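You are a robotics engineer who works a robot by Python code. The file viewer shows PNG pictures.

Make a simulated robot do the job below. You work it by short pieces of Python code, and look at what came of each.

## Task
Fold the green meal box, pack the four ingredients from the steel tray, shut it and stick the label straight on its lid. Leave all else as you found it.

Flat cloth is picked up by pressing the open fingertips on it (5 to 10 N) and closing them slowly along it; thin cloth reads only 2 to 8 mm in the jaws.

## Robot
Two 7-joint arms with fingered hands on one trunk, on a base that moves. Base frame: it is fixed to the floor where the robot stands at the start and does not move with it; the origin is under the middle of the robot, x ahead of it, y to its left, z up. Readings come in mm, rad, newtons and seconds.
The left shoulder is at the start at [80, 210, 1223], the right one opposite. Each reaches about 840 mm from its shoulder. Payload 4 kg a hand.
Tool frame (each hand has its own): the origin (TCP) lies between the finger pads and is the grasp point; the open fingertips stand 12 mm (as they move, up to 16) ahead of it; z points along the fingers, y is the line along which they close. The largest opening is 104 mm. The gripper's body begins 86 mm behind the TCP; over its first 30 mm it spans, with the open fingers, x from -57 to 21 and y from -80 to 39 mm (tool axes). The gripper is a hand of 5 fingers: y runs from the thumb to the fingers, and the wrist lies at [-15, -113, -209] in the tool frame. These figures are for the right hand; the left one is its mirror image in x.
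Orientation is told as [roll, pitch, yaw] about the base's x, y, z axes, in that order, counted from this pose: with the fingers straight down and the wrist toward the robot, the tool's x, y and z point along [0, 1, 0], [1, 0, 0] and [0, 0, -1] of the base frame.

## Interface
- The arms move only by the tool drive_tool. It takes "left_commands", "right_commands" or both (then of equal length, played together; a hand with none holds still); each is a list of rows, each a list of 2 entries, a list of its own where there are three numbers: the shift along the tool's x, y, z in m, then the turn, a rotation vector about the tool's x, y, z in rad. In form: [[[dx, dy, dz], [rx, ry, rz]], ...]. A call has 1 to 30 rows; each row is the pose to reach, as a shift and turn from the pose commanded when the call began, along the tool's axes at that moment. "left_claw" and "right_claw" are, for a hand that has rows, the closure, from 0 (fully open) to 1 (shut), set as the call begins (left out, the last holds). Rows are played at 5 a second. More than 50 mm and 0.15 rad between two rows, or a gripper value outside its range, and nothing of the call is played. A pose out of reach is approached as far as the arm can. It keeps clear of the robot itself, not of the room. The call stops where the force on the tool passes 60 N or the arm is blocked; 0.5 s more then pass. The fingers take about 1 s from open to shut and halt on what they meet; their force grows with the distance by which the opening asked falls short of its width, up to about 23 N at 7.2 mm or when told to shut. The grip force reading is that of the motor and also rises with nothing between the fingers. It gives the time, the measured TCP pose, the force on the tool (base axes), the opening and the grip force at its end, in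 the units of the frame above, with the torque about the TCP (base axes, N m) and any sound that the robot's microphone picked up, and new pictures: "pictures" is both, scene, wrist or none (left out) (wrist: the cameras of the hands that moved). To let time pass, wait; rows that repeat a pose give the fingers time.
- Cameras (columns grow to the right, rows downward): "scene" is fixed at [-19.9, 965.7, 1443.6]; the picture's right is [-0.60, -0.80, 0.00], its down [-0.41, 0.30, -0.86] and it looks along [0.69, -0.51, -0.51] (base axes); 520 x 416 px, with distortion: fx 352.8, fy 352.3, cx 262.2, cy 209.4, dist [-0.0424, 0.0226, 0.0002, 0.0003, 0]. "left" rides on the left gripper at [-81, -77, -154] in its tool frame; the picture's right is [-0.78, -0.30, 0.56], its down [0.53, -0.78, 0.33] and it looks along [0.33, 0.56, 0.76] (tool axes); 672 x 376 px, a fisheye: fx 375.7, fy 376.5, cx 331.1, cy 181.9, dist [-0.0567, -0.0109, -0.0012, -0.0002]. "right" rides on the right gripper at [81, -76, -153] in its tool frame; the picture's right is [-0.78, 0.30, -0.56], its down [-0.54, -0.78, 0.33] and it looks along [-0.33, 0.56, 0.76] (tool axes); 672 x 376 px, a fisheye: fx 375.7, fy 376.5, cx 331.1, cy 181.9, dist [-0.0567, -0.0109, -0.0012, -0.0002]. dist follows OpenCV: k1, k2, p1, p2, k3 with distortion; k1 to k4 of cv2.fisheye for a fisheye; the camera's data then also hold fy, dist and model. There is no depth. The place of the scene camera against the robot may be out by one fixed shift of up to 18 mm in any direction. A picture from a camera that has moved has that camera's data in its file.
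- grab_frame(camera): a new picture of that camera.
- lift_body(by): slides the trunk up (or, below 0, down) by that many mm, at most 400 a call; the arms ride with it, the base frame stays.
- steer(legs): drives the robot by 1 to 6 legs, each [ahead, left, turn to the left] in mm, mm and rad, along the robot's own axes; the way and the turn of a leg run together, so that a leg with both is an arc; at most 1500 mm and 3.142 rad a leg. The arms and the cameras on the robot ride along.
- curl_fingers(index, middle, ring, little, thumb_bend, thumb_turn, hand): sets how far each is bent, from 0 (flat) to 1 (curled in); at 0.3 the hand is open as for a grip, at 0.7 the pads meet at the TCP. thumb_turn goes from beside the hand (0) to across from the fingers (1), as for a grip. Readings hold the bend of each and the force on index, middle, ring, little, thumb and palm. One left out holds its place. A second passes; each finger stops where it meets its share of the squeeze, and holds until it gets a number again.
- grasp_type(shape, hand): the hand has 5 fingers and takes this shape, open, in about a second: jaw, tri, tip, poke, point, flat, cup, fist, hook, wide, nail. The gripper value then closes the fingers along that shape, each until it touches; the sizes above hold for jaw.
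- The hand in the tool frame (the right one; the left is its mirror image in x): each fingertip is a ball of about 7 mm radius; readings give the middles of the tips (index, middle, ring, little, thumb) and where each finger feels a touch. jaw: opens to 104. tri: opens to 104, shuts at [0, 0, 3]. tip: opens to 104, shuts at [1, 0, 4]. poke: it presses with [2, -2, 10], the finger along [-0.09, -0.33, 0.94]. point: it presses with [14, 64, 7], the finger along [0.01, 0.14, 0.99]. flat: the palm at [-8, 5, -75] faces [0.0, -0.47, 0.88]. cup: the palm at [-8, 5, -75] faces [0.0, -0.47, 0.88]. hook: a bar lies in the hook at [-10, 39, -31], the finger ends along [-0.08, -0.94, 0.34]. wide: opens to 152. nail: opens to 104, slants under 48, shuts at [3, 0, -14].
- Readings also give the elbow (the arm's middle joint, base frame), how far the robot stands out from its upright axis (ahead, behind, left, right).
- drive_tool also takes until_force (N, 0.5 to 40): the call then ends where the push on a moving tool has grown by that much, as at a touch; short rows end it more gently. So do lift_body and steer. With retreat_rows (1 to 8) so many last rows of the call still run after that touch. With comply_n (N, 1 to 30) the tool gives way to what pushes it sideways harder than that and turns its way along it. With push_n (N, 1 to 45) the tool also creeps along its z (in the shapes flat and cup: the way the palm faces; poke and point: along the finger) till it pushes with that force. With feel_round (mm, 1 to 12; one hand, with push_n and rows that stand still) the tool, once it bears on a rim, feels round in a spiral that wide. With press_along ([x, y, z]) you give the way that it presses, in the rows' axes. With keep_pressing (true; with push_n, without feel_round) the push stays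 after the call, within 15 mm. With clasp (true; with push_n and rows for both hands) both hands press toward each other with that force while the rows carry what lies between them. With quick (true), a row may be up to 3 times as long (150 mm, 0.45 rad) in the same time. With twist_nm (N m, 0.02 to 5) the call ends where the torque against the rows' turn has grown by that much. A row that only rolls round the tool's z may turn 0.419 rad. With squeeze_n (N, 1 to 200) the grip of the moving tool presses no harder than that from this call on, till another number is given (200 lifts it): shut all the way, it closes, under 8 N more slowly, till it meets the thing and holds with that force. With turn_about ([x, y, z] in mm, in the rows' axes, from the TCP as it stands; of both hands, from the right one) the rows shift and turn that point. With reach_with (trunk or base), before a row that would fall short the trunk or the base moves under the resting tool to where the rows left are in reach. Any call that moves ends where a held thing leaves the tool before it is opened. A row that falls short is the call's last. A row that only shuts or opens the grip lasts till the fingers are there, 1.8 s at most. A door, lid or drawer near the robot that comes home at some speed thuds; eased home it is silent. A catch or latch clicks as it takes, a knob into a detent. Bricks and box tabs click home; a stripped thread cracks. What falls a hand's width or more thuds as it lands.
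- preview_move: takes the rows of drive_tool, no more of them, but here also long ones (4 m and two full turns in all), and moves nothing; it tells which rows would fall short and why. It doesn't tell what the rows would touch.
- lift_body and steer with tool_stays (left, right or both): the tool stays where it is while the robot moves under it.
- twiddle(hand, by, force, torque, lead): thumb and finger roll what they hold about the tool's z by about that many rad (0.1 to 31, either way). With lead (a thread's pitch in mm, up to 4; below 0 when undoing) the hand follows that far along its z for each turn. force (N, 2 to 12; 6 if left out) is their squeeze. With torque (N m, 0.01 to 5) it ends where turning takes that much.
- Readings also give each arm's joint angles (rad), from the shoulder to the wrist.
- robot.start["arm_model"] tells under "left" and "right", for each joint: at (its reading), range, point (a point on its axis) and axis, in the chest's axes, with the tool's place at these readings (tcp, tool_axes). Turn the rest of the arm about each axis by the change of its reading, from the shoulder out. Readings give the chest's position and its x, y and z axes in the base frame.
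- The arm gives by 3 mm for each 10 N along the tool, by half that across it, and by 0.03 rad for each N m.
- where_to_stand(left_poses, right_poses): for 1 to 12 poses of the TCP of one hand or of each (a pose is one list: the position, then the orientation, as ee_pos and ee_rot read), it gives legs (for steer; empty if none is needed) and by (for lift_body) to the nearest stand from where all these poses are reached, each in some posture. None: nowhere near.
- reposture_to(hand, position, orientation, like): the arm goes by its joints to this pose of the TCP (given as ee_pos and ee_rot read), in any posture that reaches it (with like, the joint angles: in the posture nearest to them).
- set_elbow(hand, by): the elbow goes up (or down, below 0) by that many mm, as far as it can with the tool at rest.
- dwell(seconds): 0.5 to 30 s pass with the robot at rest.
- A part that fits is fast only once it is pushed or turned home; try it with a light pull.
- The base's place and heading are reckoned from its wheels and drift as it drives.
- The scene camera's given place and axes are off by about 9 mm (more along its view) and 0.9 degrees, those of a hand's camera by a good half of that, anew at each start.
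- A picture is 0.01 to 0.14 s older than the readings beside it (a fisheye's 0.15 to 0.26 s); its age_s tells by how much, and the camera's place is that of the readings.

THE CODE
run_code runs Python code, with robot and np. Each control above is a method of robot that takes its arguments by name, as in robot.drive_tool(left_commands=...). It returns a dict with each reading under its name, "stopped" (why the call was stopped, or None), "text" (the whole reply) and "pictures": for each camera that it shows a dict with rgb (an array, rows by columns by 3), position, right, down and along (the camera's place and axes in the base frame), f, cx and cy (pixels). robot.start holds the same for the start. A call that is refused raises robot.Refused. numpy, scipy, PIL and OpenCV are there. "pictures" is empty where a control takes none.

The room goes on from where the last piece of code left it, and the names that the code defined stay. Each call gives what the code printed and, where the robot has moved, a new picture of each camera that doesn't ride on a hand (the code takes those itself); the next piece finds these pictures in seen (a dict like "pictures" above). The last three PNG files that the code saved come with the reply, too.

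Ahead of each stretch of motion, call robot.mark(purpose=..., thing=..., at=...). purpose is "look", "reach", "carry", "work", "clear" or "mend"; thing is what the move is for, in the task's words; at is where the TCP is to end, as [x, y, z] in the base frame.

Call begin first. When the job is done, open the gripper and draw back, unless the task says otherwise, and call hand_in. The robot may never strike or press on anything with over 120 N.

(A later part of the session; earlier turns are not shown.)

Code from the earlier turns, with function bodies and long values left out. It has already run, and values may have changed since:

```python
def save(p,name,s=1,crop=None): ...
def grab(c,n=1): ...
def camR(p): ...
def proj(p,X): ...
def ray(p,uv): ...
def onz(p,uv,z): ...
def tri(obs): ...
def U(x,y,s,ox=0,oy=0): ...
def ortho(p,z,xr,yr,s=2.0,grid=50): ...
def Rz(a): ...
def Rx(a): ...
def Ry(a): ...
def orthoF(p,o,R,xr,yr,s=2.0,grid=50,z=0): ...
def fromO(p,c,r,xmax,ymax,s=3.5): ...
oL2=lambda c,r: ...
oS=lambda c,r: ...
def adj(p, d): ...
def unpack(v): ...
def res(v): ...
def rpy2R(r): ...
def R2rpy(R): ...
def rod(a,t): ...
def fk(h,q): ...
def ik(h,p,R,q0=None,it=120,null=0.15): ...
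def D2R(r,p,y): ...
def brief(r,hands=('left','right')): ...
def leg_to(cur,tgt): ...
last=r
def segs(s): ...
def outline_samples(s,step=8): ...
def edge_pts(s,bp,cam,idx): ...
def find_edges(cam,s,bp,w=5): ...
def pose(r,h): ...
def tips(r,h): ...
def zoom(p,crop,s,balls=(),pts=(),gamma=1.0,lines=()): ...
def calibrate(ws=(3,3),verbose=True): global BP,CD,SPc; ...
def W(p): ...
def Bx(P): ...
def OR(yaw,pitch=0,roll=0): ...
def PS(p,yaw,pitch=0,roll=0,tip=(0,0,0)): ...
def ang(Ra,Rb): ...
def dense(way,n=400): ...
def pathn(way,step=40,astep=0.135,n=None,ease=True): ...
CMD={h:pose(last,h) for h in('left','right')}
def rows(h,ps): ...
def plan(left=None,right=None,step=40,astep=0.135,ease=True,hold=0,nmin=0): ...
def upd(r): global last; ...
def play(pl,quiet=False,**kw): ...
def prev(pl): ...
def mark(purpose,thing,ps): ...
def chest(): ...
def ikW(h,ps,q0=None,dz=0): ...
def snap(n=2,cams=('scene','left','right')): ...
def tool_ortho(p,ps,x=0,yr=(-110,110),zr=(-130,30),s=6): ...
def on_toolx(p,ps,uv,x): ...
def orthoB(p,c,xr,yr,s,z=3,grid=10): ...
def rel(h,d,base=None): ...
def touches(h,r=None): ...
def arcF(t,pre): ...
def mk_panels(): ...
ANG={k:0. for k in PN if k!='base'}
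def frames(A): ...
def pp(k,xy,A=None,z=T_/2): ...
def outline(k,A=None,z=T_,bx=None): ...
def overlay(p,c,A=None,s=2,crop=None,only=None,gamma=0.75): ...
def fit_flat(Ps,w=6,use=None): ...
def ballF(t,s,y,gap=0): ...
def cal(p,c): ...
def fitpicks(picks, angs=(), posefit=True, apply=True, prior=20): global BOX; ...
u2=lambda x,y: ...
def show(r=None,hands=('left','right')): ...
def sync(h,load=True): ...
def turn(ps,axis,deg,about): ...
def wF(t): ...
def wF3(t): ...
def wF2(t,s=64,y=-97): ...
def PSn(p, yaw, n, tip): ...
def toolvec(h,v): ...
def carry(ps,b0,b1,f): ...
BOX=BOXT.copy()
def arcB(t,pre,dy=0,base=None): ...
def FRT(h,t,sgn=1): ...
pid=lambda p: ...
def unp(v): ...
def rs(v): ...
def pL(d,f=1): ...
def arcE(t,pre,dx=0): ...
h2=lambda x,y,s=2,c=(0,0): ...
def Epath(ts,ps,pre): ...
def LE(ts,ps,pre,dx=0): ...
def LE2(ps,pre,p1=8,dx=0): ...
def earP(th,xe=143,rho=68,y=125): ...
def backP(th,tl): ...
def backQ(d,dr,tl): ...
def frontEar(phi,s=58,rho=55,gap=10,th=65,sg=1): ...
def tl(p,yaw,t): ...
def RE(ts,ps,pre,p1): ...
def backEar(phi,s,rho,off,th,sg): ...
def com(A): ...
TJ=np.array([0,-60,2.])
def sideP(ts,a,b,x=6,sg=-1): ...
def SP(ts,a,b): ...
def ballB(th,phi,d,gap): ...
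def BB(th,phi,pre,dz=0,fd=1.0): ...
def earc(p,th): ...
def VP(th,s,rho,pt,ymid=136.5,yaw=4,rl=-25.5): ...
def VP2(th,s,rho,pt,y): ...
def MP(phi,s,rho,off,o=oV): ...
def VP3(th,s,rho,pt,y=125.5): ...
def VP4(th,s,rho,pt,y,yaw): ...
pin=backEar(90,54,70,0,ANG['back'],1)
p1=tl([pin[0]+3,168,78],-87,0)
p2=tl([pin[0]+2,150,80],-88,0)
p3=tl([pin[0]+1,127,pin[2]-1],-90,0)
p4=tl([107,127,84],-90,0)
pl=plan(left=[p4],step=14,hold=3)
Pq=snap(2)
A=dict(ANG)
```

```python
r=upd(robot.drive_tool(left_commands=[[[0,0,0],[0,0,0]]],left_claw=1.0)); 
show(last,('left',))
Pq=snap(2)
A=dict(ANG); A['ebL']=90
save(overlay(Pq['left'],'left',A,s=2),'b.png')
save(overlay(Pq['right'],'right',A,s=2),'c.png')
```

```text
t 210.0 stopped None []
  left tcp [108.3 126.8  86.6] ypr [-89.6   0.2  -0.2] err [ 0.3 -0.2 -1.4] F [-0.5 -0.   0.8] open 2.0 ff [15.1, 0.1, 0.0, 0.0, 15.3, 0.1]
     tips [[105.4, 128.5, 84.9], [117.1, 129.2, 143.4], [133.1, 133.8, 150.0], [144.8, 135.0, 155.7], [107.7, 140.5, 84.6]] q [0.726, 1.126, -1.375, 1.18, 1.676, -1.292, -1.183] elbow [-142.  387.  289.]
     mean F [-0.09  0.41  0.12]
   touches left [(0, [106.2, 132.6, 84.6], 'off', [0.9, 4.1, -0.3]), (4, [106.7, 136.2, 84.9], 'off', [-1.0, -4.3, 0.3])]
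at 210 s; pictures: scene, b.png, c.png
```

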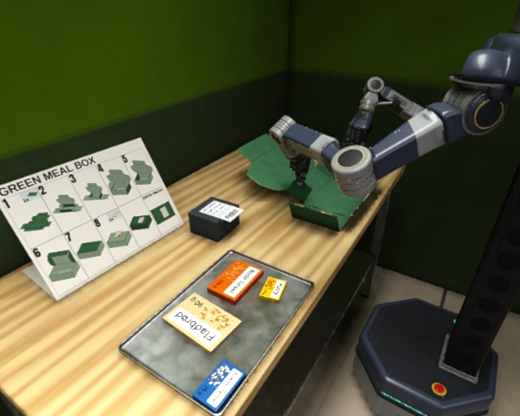

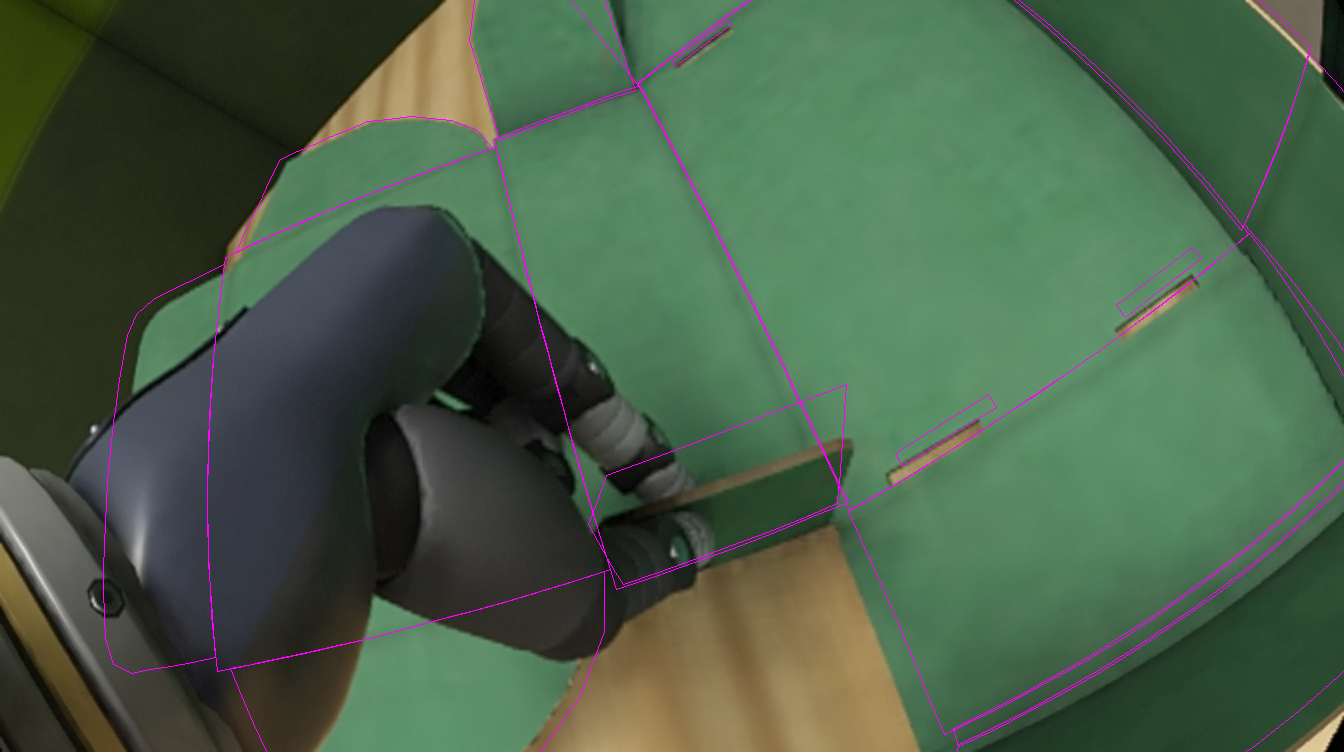

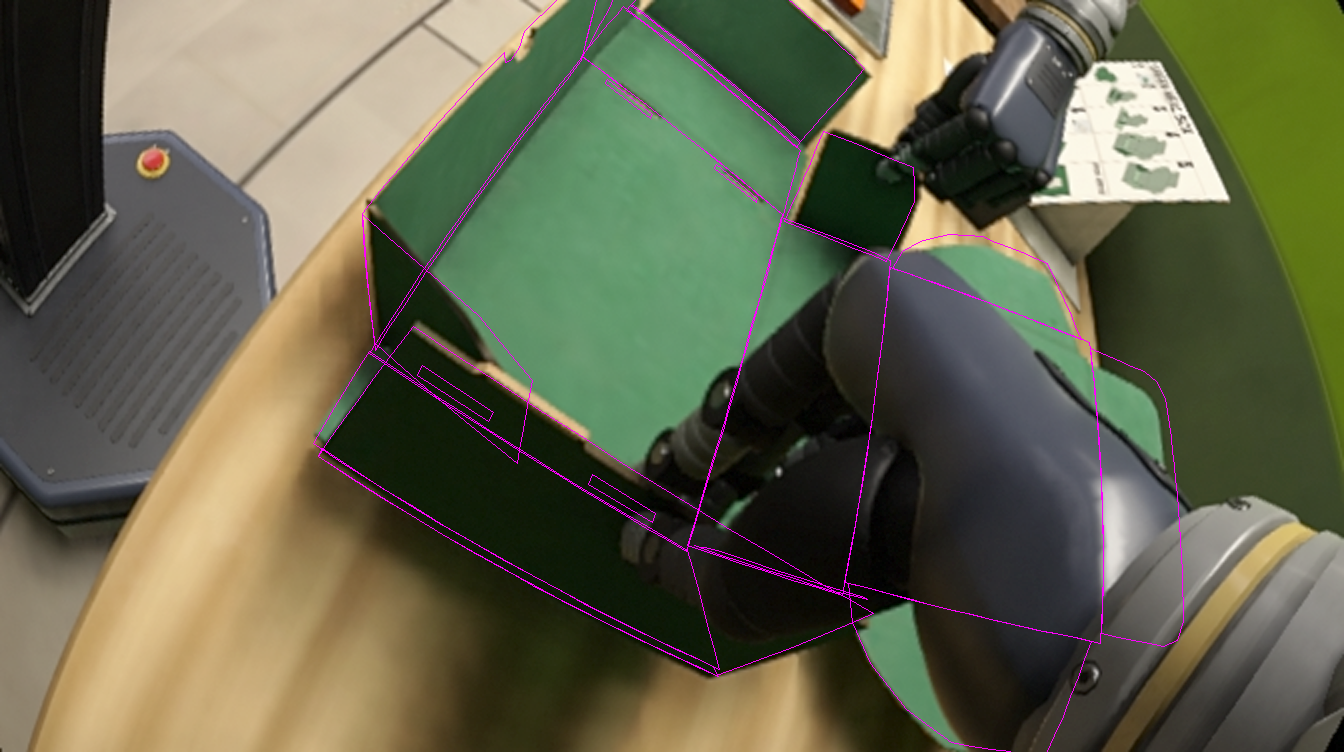

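```python
sync('left',False)
HB=np.array([88.5,0,1.5])
tp=tips(last,'left'); pinW=(tp[0]+tp[4])/2; pinB=Bx(pinW)
offT=CMD['left'][1].T@(pinW-CMD['left'][0]); print(pinB,offT)
Rp=np.hypot(pinB[0]-HB[0],pinB[2]-HB[2]); a0=np.degrees(np.arctan2(pinB[2]-HB[2],pinB[0]-HB[0]))-24.8
print(Rp,a0)
def Bpose(th,y,dR=-2.5,tilt=None):
    a=np.radians(th+a0); p=np.array([HB[0]+(Rp+dR)*np.cos(a),y,HB[2]+(Rp+dR)*np.sin(a)])
    t=32*(th-24.8)/66 if tilt is None else tilt
    ps=tl(p,-90,t)
    return (W(p)-ps[1]@offT,ps[1])
path=[Bpose(th,y,dR) for th,y,dR in [(27,132,-2),(35,130,-2.5),(45,129,-3),(55,128.5,-3),(65,128,-3)]]
for p in path: print(Bx(p[0]).round(1))
pl=plan(left=path,step=7,astep=0.06)
prev(pl)
mark('work','back wall of the meal box',path[-1])
r=play(pl)
show(last,('right',))
Pq=snap(2)
ANG['ebL']=90; ANG['back']=65
save(overlay(Pq['left'],'left',s=2),'b.png')
save(overlay(Pq['right'],'right',s=2),'c.png')
```

```text
[106.52 134.51  84.78] [-1.7  -7.7   1.85]
85.20608942897033 52.98864697579225
[104.6 124.3  85.3]
[ 92.9 122.3  86.1]
[ 78.4 121.3  85. ]
[ 64.3 120.8  81.9]
[ 50.9 120.3  76.4]
10 rows: every row is in reach
t 212.5 stopped None []
  left tcp [ 49.1 121.3  79.5] ypr [-90.3  -0.1  19.9] err [-1.8  1.   3.1] F [2.1 0.2 1.9] open 2.6 ff [15.0, 0.0, 0.0, 0.1, 15.9, 0.0]
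     tips [[46.8, 122.2, 76.1], [37.3, 123.3, 138.5], [50.9, 126.6, 150.8], [59.2, 125.9, 158.1], [49.3, 133.8, 77.8]] q [1.108, 0.941, -1.587, 1.726, 1.325, -1.023, -1.134] elbow [-238.  429.  248.]
   touches left [(0, [47.4, 126.8, 76.3], 'off', [0.6, 4.6, 0.2]), (4, [50.1, 129.7, 77.8], 'off', [0.7, -4.1, -0.0])]
t 212.5 stopped None []
  right tcp [  -0.3 -182.   130. ] ypr [90.4 -3.2  0.2] err [-2.9  0.8  0.5] F [-0.5 -0.8  0.4] open 0.0 ff [9.4, 3.7, 0.0, 0.0, 13.9, 0.1]
     tips [[-6.1, -180.6, 126.1], [11.9, -179.1, 126.0], [27.5, -177.0, 130.9], [43.1, -164.4, 143.1], [1.4, -192.5, 126.1]] q [0.733, 0.703, -0.796, 1.557, 1.269, -1.84, -1.176] elbow [-243. -351.  188.]
   touches right [(0, [-5.7, -183.9, 129.6], 'off', [0.4, -3.3, 3.5]), (1, [11.9, -184.1, 126.6], 'off', [0.0, -5.0, 0.6]), (4, [0.4, -187.6, 125.3], 'off', [-0.9, 4.9, -0.8])]
at 212 s; pictures: scene, b.png, c.png
```

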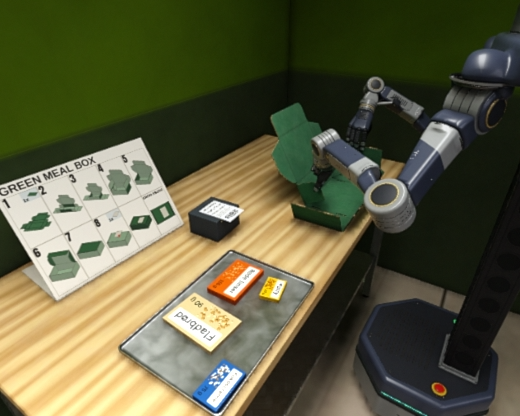

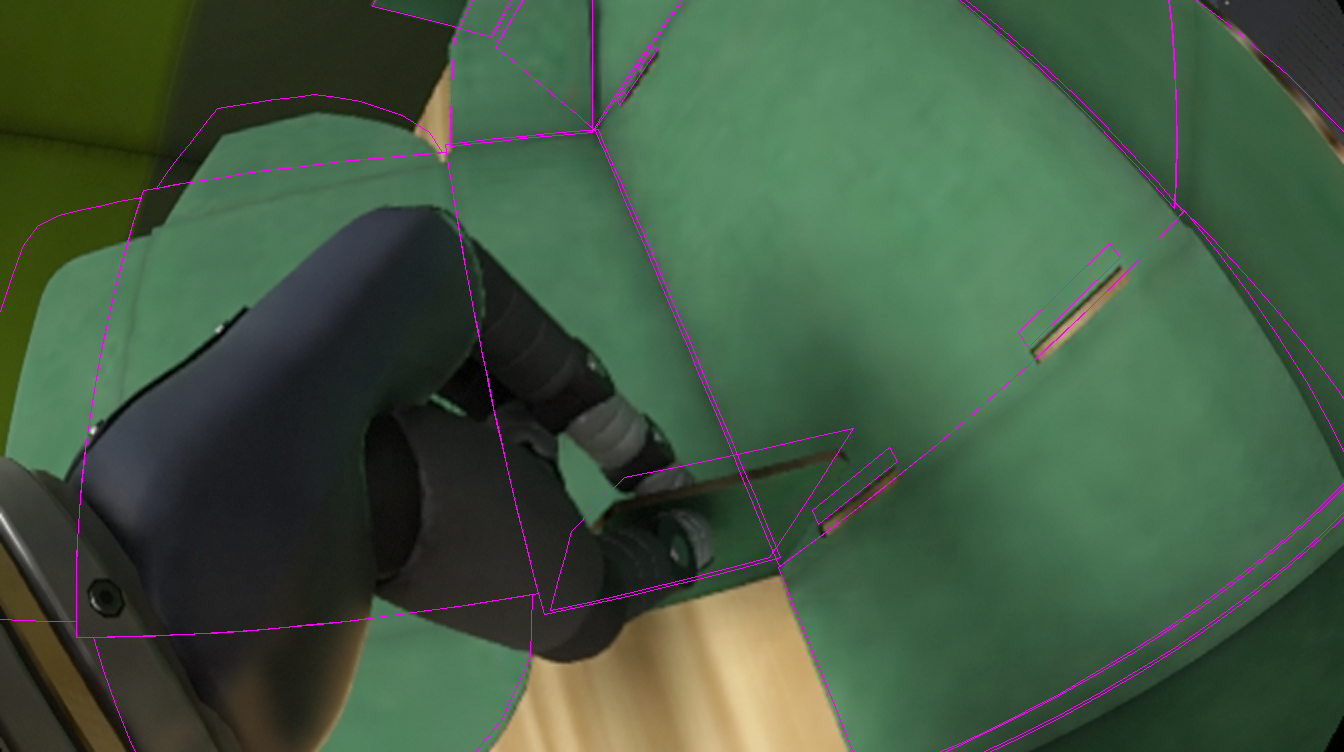

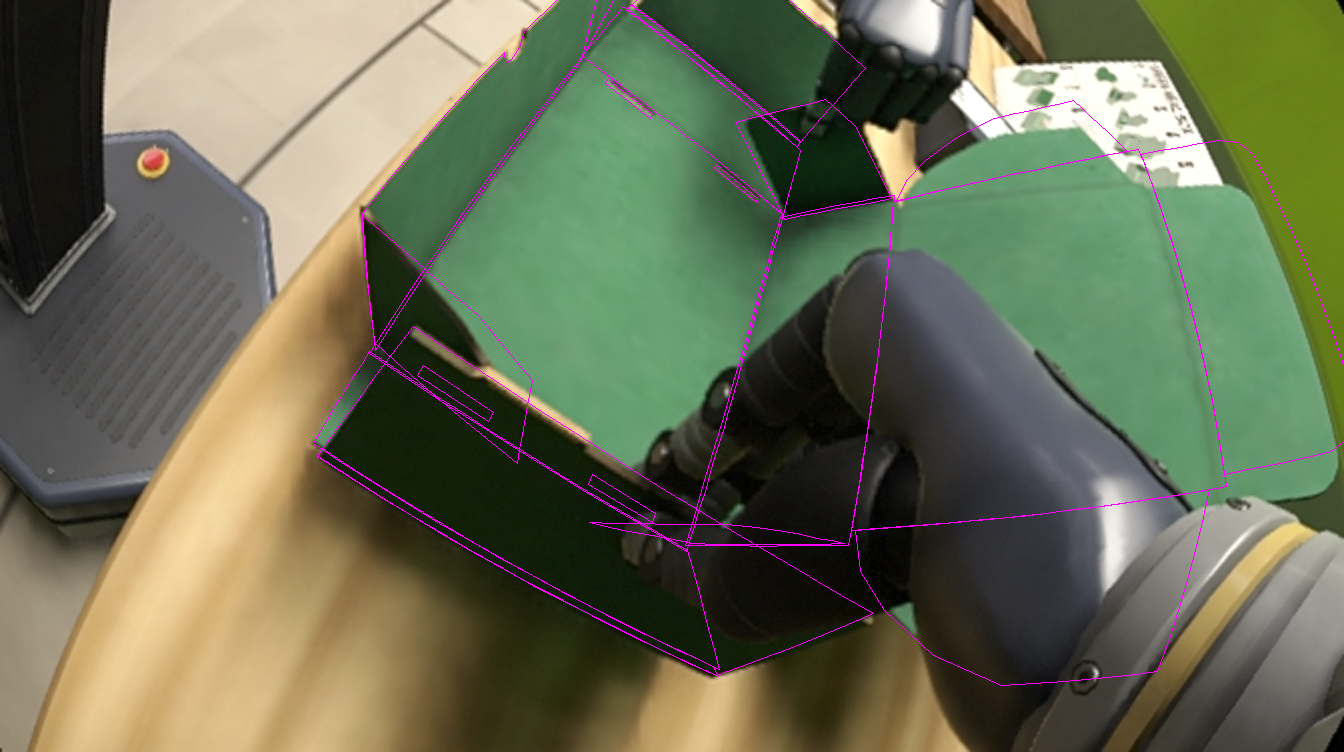

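```python
ANG['back']=64; ANG['lid']=-3
sync('right',False)
tp=tips(last,'right'); pinWR=((tp[0]+tp[1])/2+tp[4])/2; pR=Bx(pinWR); offR=CMD['right'][1].T@(pinWR-CMD['right'][0]); print(pR,offR)
def roofpt(ts,psi,L,x=0,sg=-1,Rw=87):
    a=np.radians(ts); b=np.radians(ts+psi)
    return np.array([x,sg*(128+Rw*np.cos(a)+L*np.cos(b)),1.5+Rw*np.sin(a)+L*np.sin(b)])
k=roofpt(37.6,0,0); L0=np.hypot(*(pR-k)[1:]); psi0=np.degrees(np.arctan2(pR[2]-k[2],-(pR[1]-k[1])))-37.6; print(L0,psi0)
def Apose(ts,psi,pitch,x=None,yaw=90):
    p=roofpt(ts,psi,L0,pR[0] if x is None else x); R=OR(yaw,pitch); return (W(p)-R@offR,R)
pathR=[Apose(38,psi0+2,-2),Apose(45,67,8),Apose(53,69,17),Apose(62,70,27)]
for p in pathR: print(Bx(p[0]).round(1))
# check the sign of pitch: z axis in box frame
print(Rz(BOX[3]).T@pathR[-1][1][:,2])
pl0=plan(left=[Bpose(65,128,-6.5)],step=2)
pl=plan(right=pathR,step=10,astep=0.08)
prev(pl)
```

```text
[   2.12 -186.18  126.08] [-2.4  -4.45  3.67]
72.29971476151933 60.95044361777429
[  -0.3 -178.5  129.9]
[  -0.3 -157.5  133.1]
[  -0.3 -136.7  134.5]
[  -0.3 -114.8  133.3]
[-0.   -0.45 -0.89]
8 rows: every row is in reach
at 212 s; pictures: scene
```

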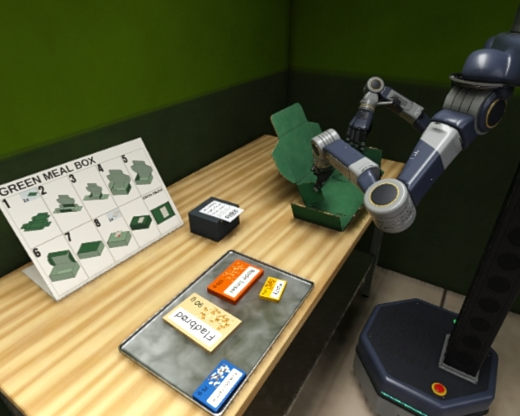

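```python
pl=plan(right=pathR,step=10,astep=0.08)
n=len(pl['right']); tgt=Bpose(65,128,-6.5)
print(type(pl['right'][0]))
pl['left']=[tgt]*n
mark('work','right side wall of the meal box',pathR[-1])
r=play(pl)
Pq=snap(2)
ANG['sideR']=62; ANG['topR']=10; ANG['inR']=60; ANG['ebR']=76; ANG['efR']=77
save(overlay(Pq['left'],'left',s=2),'b.png')
save(overlay(Pq['right'],'right',s=2),'c.png')
save(overlay(Pq['scene'],'scene',s=4,crop=(230,80,450,270)),'a.png')
```

```text
<class 'tuple'>
t 214.5 stopped None []
  right tcp [   0.1 -115.5  132.7] ypr [89.9 27.3  0.1] err [ 0.4 -0.7 -0.6] F [-1.1 -1.1  1.8] open 0.0 ff [10.3, 3.4, 0.1, 0.1, 15.7, 0.0]
     tips [[-5.7, -116.3, 128.6], [12.9, -115.3, 128.7], [27.9, -111.0, 131.1], [42.3, -96.9, 137.1], [1.7, -126.6, 134.7]] q [0.415, 0.979, -1.122, 1.593, 1.051, -1.822, -0.677] elbow [-154. -339.  249.]
   touches right [(0, [-5.6, -115.0, 135.9], 'off', [0.1, 1.3, 7.3]), (1, [12.5, -118.2, 132.0], 'off', [-0.4, -2.9, 3.3]), (4, [1.4, -123.4, 131.6], 'off', [-0.3, 3.2, -3.1])]
  left tcp [ 49.9 121.1  78.4] ypr [-90.4  -0.2  19.8] err [-2.7  0.8  5.1] F [-2.8  0.6  9.2] open 3.1 ff [16.4, 0.1, 0.1, 0.1, 17.4, 0.0]
     tips [[47.6, 122.0, 75.0], [38.2, 123.2, 137.4], [51.9, 126.5, 149.7], [60.2, 125.8, 156.9], [50.5, 134.3, 75.7]] q [1.103, 0.939, -1.585, 1.716, 1.328, -1.021, -1.141] elbow [-235.  429.  246.]
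   touches left [(0, [48.1, 125.7, 75.2], 'off', [0.5, 3.7, 0.2]), (4, [49.7, 128.5, 75.7], 'off', [-0.8, -5.8, 0.1])]
at 214 s; pictures: scene, b.png, c.png, a.png
```

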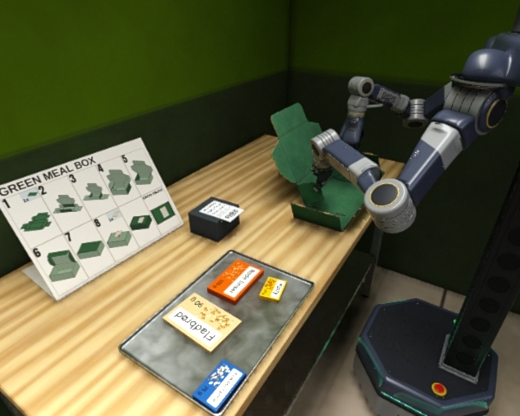

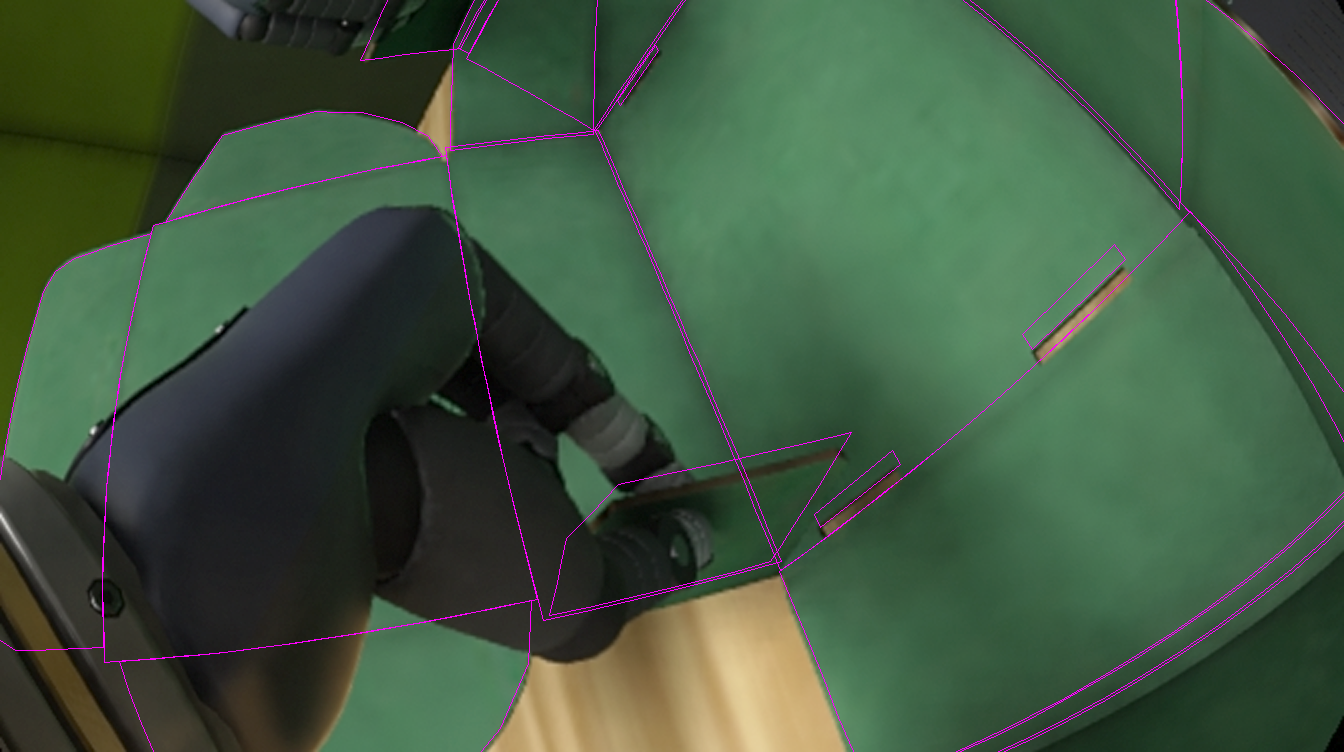

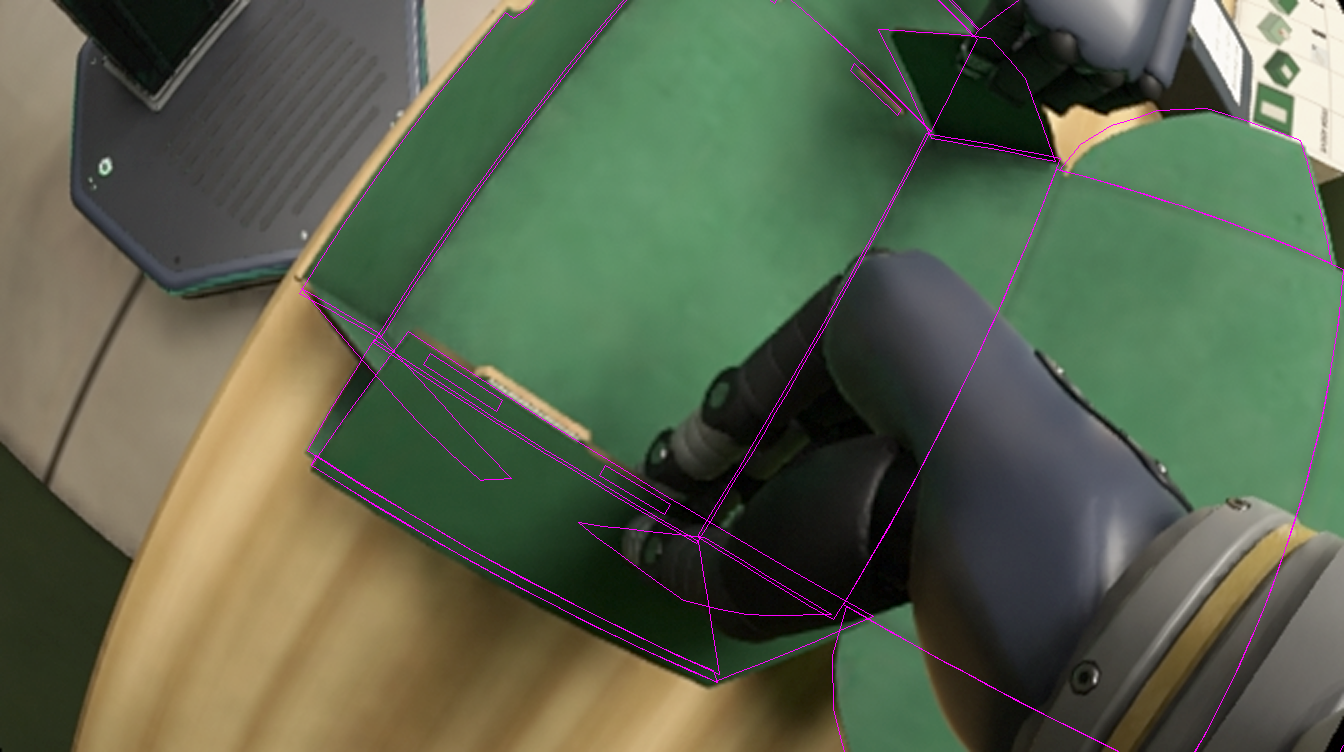

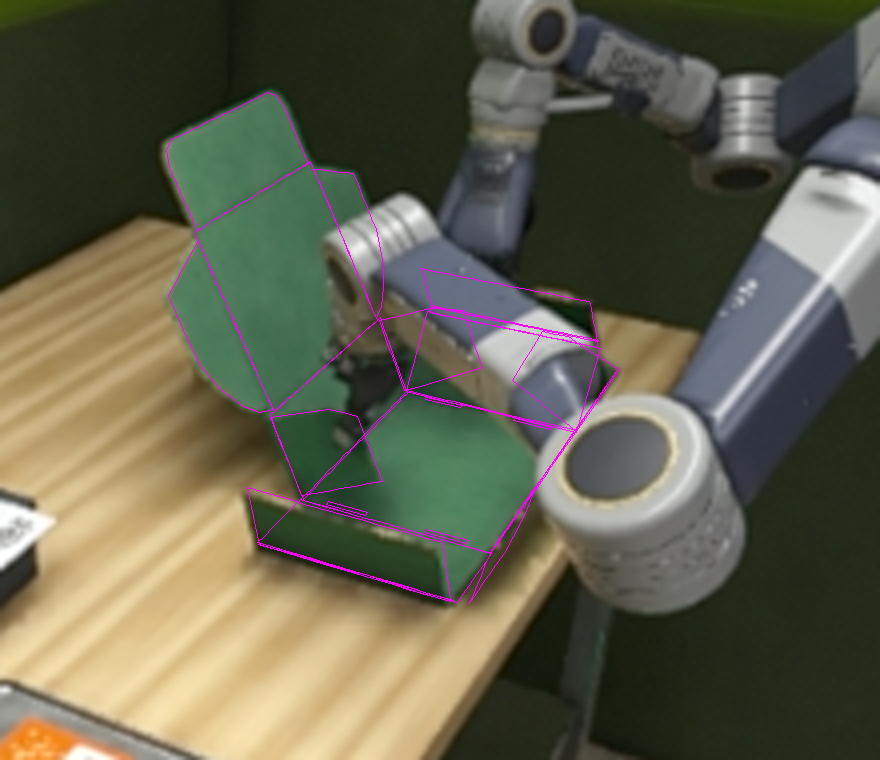

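```python
path=[Bpose(th,y,dR) for th,y,dR in [(72,128,-5.5),(80,128,-4.5),(87,128,-4),(90,128,-4)]]
pl=plan(left=path,step=6,astep=0.06)
prev(pl)
mark('work','back wall of the meal box',path[-1])
r=play(pl)
show(last,('right',))
Pq=snap(2)
ANG['back']=89
save(overlay(Pq['left'],'left',s=2),'b.png')
save(overlay(Pq['right'],'right',s=2),'c.png')
save(overlay(Pq['scene'],'scene',s=4,crop=(230,80,450,270)),'a.png')
```

```text
7 rows: every row is in reach
t 216.3 stopped None []
  left tcp [ 22.9 118.7  55.8] ypr [-90.5  -0.1  32. ] err [-1.2 -1.6  2.9] F [-2.   1.4  6. ] open 3.0 ff [15.4, 0.1, 0.0, 0.0, 16.6, 0.0]
     tips [[21.0, 120.1, 52.7], [-1.0, 120.8, 111.0], [9.8, 124.1, 125.9], [16.4, 123.3, 134.7], [23.4, 132.4, 54.1]] q [1.388, 0.799, -1.84, 1.883, 1.082, -0.826, -1.244] elbow [-306.  423.  216.]
   touches left [(0, [22.1, 124.3, 51.6], 'off', [1.1, 4.2, -1.1]), (4, [23.2, 127.2, 53.8], 'off', [-0.2, -5.2, -0.3])]
t 216.3 stopped None []
  right tcp [   0.5 -115.2  132.5] ypr [89.9 27.2  0.1] err [ 0.8 -0.4 -0.8] F [-1.2 -1.9  1.3] open 0.0 ff [10.5, 3.4, 0.1, 0.0, 15.8, 0.1]
     tips [[-5.3, -116.0, 128.4], [13.3, -115.1, 128.5], [28.3, -110.7, 130.9], [42.8, -96.6, 137.0], [2.1, -126.4, 134.5]] q [0.415, 0.977, -1.122, 1.593, 1.051, -1.82, -0.679] elbow [-155. -338.  248.]
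   touches right [(0, [-5.7, -114.3, 136.7], 'off', [-0.4, 1.7, 8.3]), (1, [12.5, -118.6, 131.4], 'off', [-0.8, -3.6, 2.9]), (4, [1.8, -121.6, 131.8], 'off', [-0.3, 4.8, -2.7])]
at 216 s; pictures: scene, b.png, c.png, a.png
```

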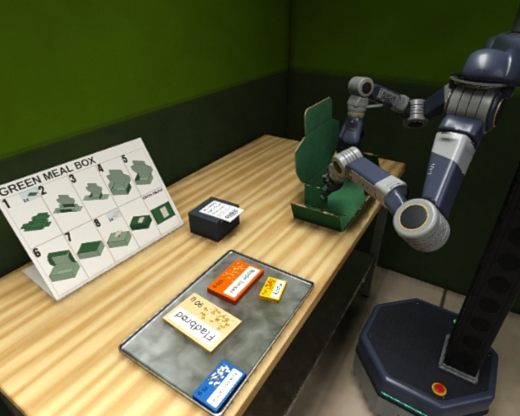

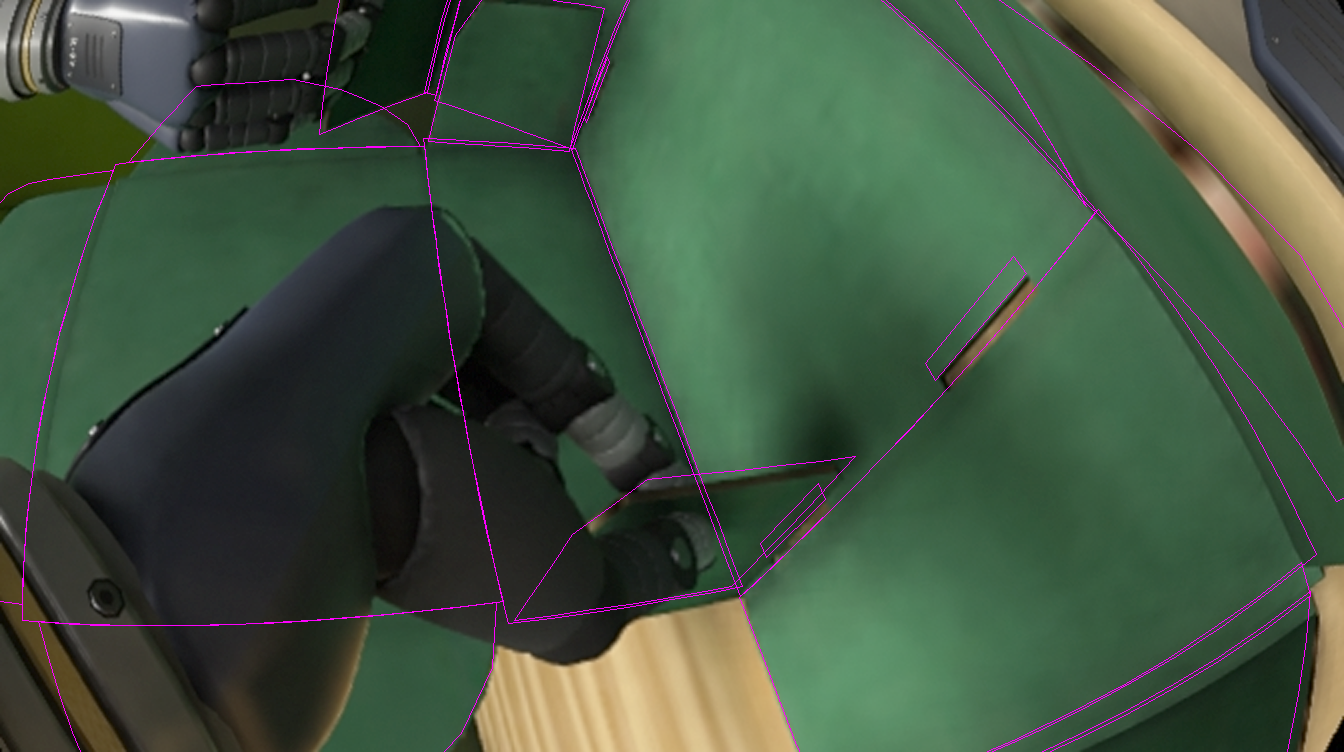

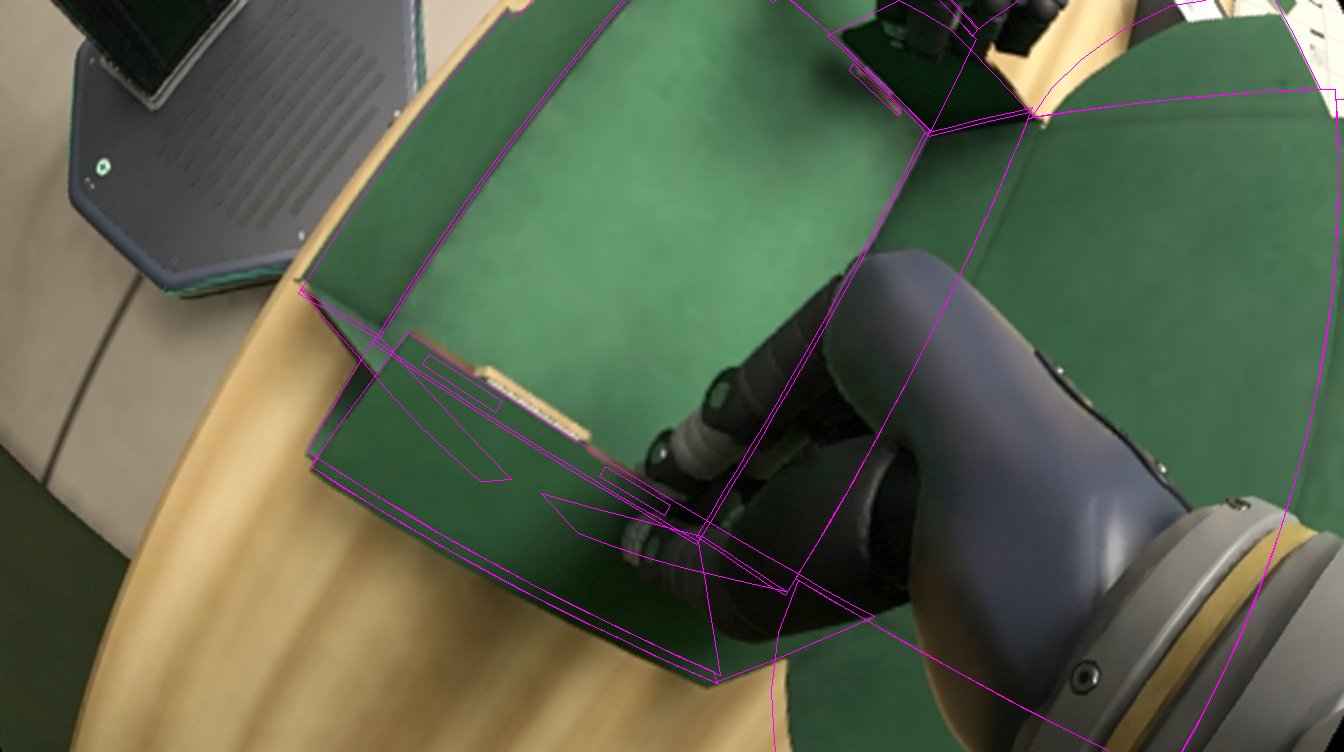

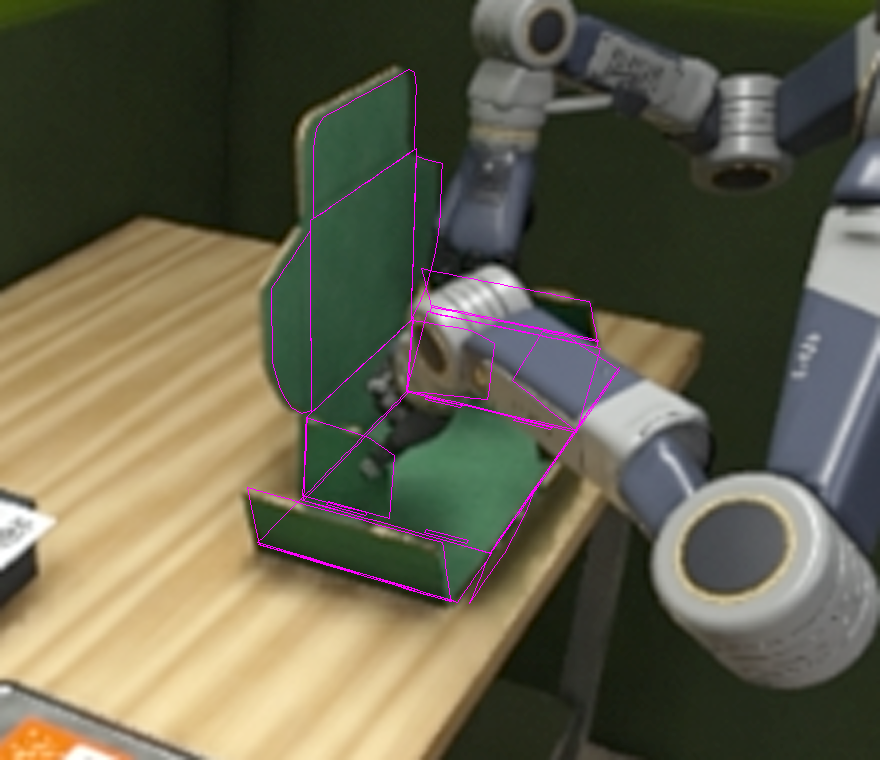

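```python
p1=rel('left',[-4.5,0,-5.5]); p2=rel('left',[-5.5,0,-12])
pl=plan(left=[p1,p2],step=2.5,ease=False)
mark('work','back wall of the meal box',p2)
r=play(pl,until_force=9)
show(last,('right',))
Pq=snap(2)
ANG['back']=90.5
save(overlay(Pq['left'],'left',s=2),'b.png')
save(overlay(Pq['right'],'right',s=2),'c.png')
```

```text
t 218.2 stopped stopped in row 6 (left hand): the force on the tool changed by as much as was asked; the commanded pose now lies on the row's line, as far along as the tool got []
  left tcp [ 17.7 119.1  48.9] ypr [-90.3  -0.2  32.4] err [-0.3  0.2  1.2] F [-0.1  1.3  4.5] open 3.0 ff [15.0, 0.0, 0.0, 0.0, 15.8, 0.0]
     tips [[15.8, 120.5, 45.8], [-6.5, 121.2, 104.0], [4.2, 124.6, 118.9], [10.7, 123.9, 127.8], [19.4, 133.4, 46.9]] q [1.421, 0.791, -1.878, 1.888, 1.072, -0.806, -1.257] elbow [-315.  422.  215.]
   touches left [(0, [16.0, 125.1, 45.4], 'off', [0.2, 4.6, -0.4]), (4, [19.2, 128.7, 46.7], 'off', [-0.2, -4.7, -0.2])]
t 218.2 stopped stopped in row 6 (left hand): the force on the tool changed by as much as was asked; the commanded pose now lies on the row's line, as far along as the tool got []
  right tcp [   1.9 -114.5  132.8] ypr [89.8 27.4 -0. ] err [ 2.2  0.3 -0.5] F [-0.3 -1.1  1. ] open 0.0 ff [10.0, 4.1, 0.2, 0.0, 16.0, 0.0]
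     tips [[-3.9, -115.2, 128.7], [13.8, -114.3, 128.9], [29.7, -110.0, 131.2], [44.1, -95.9, 137.3], [3.4, -125.6, 134.8]] q [0.414, 0.981, -1.122, 1.592, 1.049, -1.822, -0.677] elbow [-156. -336.  246.]
   touches right [(0, [-4.5, -114.5, 135.3], 'off', [-0.6, 0.7, 6.6]), (1, [13.9, -117.5, 132.1], 'off', [0.1, -3.2, 3.1]), (4, [3.6, -121.6, 132.0], 'off', [0.1, 4.0, -2.9])]
at 218 s; pictures: scene, b.png, c.png
```

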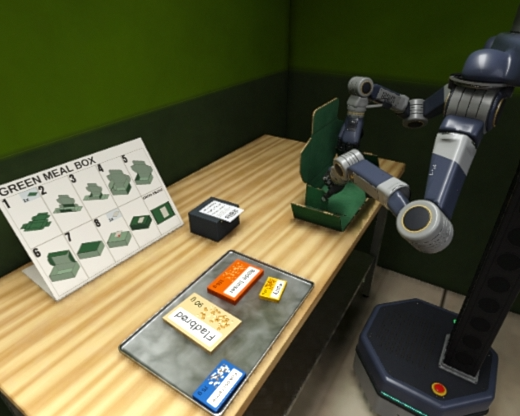

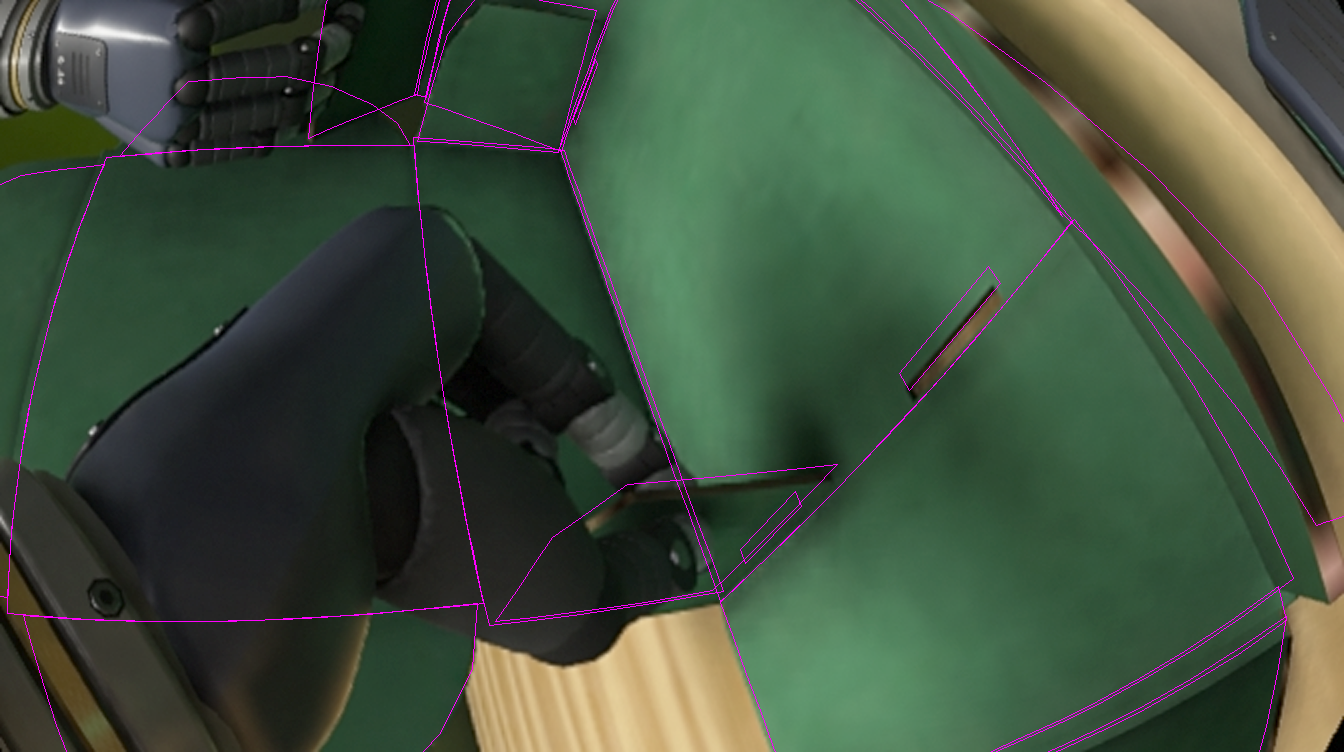

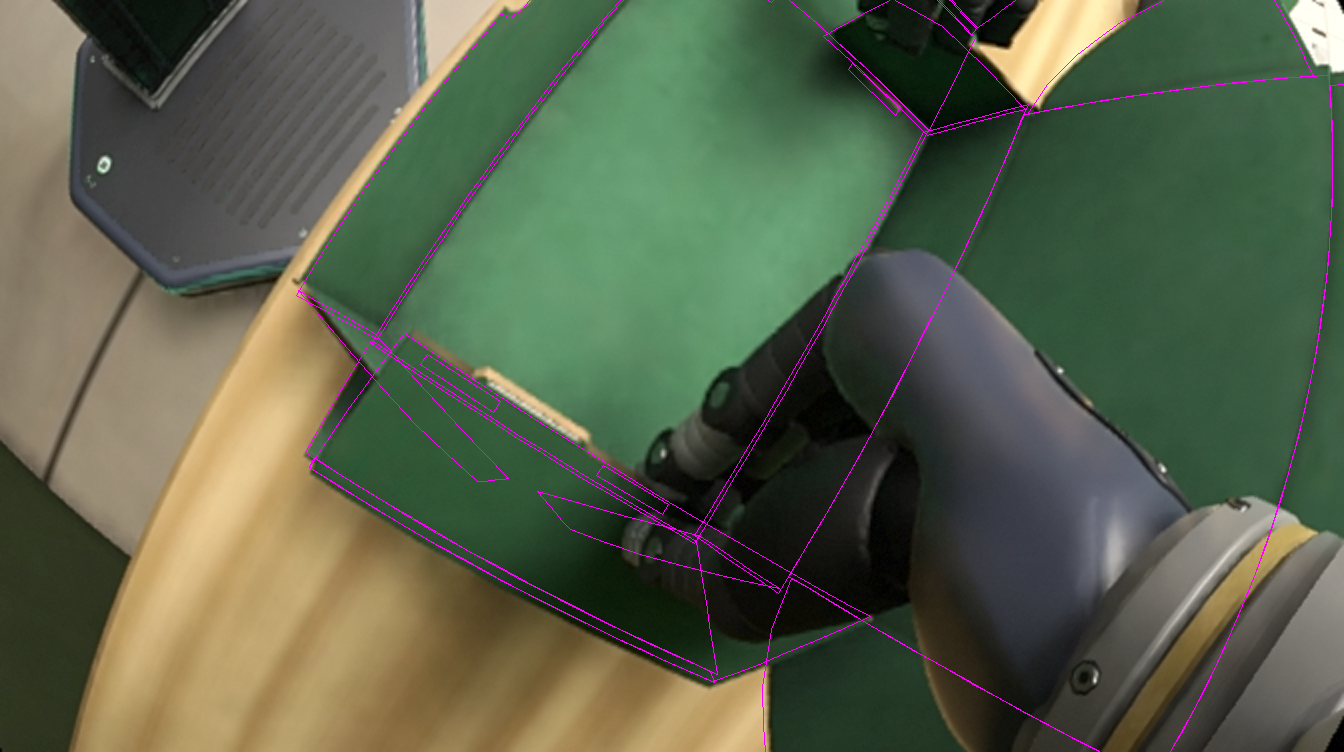

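```python
print(sideP(47,72,9,-68,-1),sideP(90,72,9,-68,-1),sideP(90,72,-9,-68,-1))
print(robot.start['arm_model']['right'] if False else [ (j['range']) for j in robot.start['arm_model']['right']['joints']] if 'joints' in robot.start['arm_model']['right'] else robot.start['arm_model']['right'].keys())
for th,yaw,pit in [((-68,-205,48),100,-35),((-68,-205,48),110,-35),((-68,-205,48),127,-35),((-68,-183,47),110,-40),((-68,-160,65),120,-25),((-68,-137,70),127,0),((-68,-137,70),101,0),((-68,-137,70),90,-45),((-68,-137,70),80,-45),((-68,-137,30),90,0)]:
    ps=PS(th,yaw,pit,0,TJ)
    print(th,yaw,pit,Bx(ps[0]).round(0),ikW('right',ps))
```

```text
[ -68.   -170.52   60.3 ] [ -68.  -119.    73.5] [ -68.  -137.    73.5]
dict_keys(['at', 'range', 'point', 'axis', 'slides', 'tcp', 'tool_axes'])
(-68, -205, 48) 100 -35 [ -76. -158.   84.] (array([ 1.1 ,  0.51, -1.09,  1.38,  1.71, -1.85, -1.6 ]), np.float64(3.323995795079882e-07), np.float64(8.726812743198086e-10), array([[-362.58, -210.64,  492.4 ],
       [-362.58, -210.59,  422.4 ],
       [-344.7 , -250.85,  343.96],
       [-322.52, -344.72,  156.38],
       [-227.3 , -345.17,  179.46],
       [ -24.53, -364.81,  190.4 ],
       [ -36.08, -299.33,  168.7 ]]))
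(-68, -205, 48) 110 -35 [ -84. -160.   84.] (array([ 1.01,  0.62, -1.15,  1.29,  1.8 , -1.9 , -1.68]), np.float64(1.140019130043975e-06), np.float64(3.1664184968590577e-09), array([[-362.58, -210.64,  492.4 ],
       [-362.58, -210.59,  422.4 ],
       [-337.24, -256.24,  349.14],
       [-297.35, -365.88,  173.42],
       [-201.44, -355.13,  190.35],
       [   2.57, -354.83,  190.4 ],
       [ -20.18, -292.36,  168.7 ]]))
(-68, -205, 48) 127 -35 [ -97. -167.   84.] (array([ 0.87,  0.8 , -1.3 ,  1.15,  1.94, -1.99, -1.84]), np.float64(8.738307835837382e-06), np.float64(3.66896711498189e-08), array([[-362.58, -210.64,  492.4 ],
       [-362.59, -210.59,  422.4 ],
       [-323.56, -261.83,  359.59],
       [-250.13, -390.18,  209.18],
       [-156.76, -360.69,  212.87],
       [  43.3 , -327.65,  190.39],
       [   3.26, -274.57,  168.7 ]]))
(-68, -183, 47) 110 -40 [ -83. -141.   87.] (array([ 0.94,  0.57, -1.07,  1.24,  1.81, -1.92, -1.68]), np.float64(1.5509517357092715e-06), np.float64(4.197871343505372e-09), array([[-362.58, -210.64,  492.4 ],
       [-362.59, -210.59,  422.4 ],
       [-336.2 , -251.31,  346.64],
       [-293.8 , -349.22,  164.69],
       [-197.32, -341.06,  179.76],
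       [   6.6 , -343.91,  174.48],
       [ -16.71, -279.89,  158.66]]))
(-68, -160, 65) 120 -25 [ -95. -114.   92.] (array([ 0.88,  0.71, -1.27,  1.44,  1.76, -1.8 , -1.59]), np.float64(0.05894554169749395), np.float64(0.00020503026093617624), array([[-362.58, -210.64,  492.4 ],
       [-362.59, -210.59,  422.4 ],
       [-327.87, -257.72,  354.08],
       [-264.94, -375.42,  190.76],
       [-179.32, -334.47,  215.11],
       [  13.87, -271.66,  233.9 ],
       [ -16.98, -218.22,  200.97]]))
(-68, -137, 70) 127 0 [-104.  -89.   72.] (array([ 0.77,  0.9 , -1.52,  1.69,  1.54, -1.57, -1.37]), np.float64(0.03965710736184196), np.float64(0.0001343038215100627), array([[-362.58, -210.64,  492.4 ],
       [-362.6 , -210.6 ,  422.4 ],
       [-314.65, -262.09,  366.33],
       [-217.86, -395.43,  234.65],
       [-164.19, -316.8 ,  257.86],
       [ -23.86, -170.57,  281.24],
       [ -49.13, -137.01,  225.32]]))
(-68, -137, 70) 101 0 [-79. -78.  72.] (array([ 0.87,  0.77, -1.47,  1.77,  1.34, -1.44, -1.03]), np.float64(0.0410092772709926), np.float64(6.61616193500833e-05), array([[-362.58, -210.64,  492.4 ],
       [-362.59, -210.59,  422.4 ],
       [-324.81, -260.33,  357.64],
       [-253.41, -387.35,  205.14],
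       [-193.93, -317.16,  238.86],
       [ -43.06, -186.54,  281.23],
       [ -51.03, -145.27,  225.32]]))
(-68, -137, 70) 90 -45 [-68. -96. 114.] (array([ 0.92,  0.24, -0.76,  1.52,  1.62, -1.8 , -1.48]), np.float64(0.07594366851098953), np.float64(0.00015989698677744418), array([[-362.58, -210.64,  492.4 ],
       [-362.59, -210.59,  422.4 ],
       [-350.78, -228.02,  334.93],
       [-342.59, -264.83,  127.41],
       [-250.98, -281.27,  158.06],
       [ -52.92, -324.09,  181.63],
       [ -52.9 , -254.84,  171.8 ]]))
(-68, -137, 70) 80 -45 [-61. -97. 114.] (array([ 0.73,  0.09, -0.43,  1.62,  1.49, -1.77, -1.46]), np.float64(0.07258802254737107), np.float64(0.00015906856969554535), array([[-362.58, -210.64,  492.4 ],
       [-362.6 , -210.6 ,  422.4 ],
       [-356.88, -216.19,  332.79],
       [-362.29, -222.45,  122.04],
       [-275.32, -253.76,  154.54],
       [ -85.65, -323.85,  181.63],
       [ -73.61, -255.66,  171.8 ]]))
(-68, -137, 30) 90 0 [-68. -77.  32.] (array([ 0.93,  0.51, -1.4 ,  1.73,  1.07, -1.45, -1.03]), np.float64(0.05883980235914286), np.float64(5.9868039967984946e-05), array([[-362.58, -210.64,  492.4 ],
       [-362.59, -210.59,  422.4 ],
       [-338.24, -247.3 ,  343.96],
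       [-299.51, -341.53,  159.27],
       [-226.2 , -288.58,  196.99],
       [ -52.93, -190.38,  241.23],
       [ -52.89, -148.35,  185.32]]))
at 218 s; pictures: none, as the robot has not moved
```

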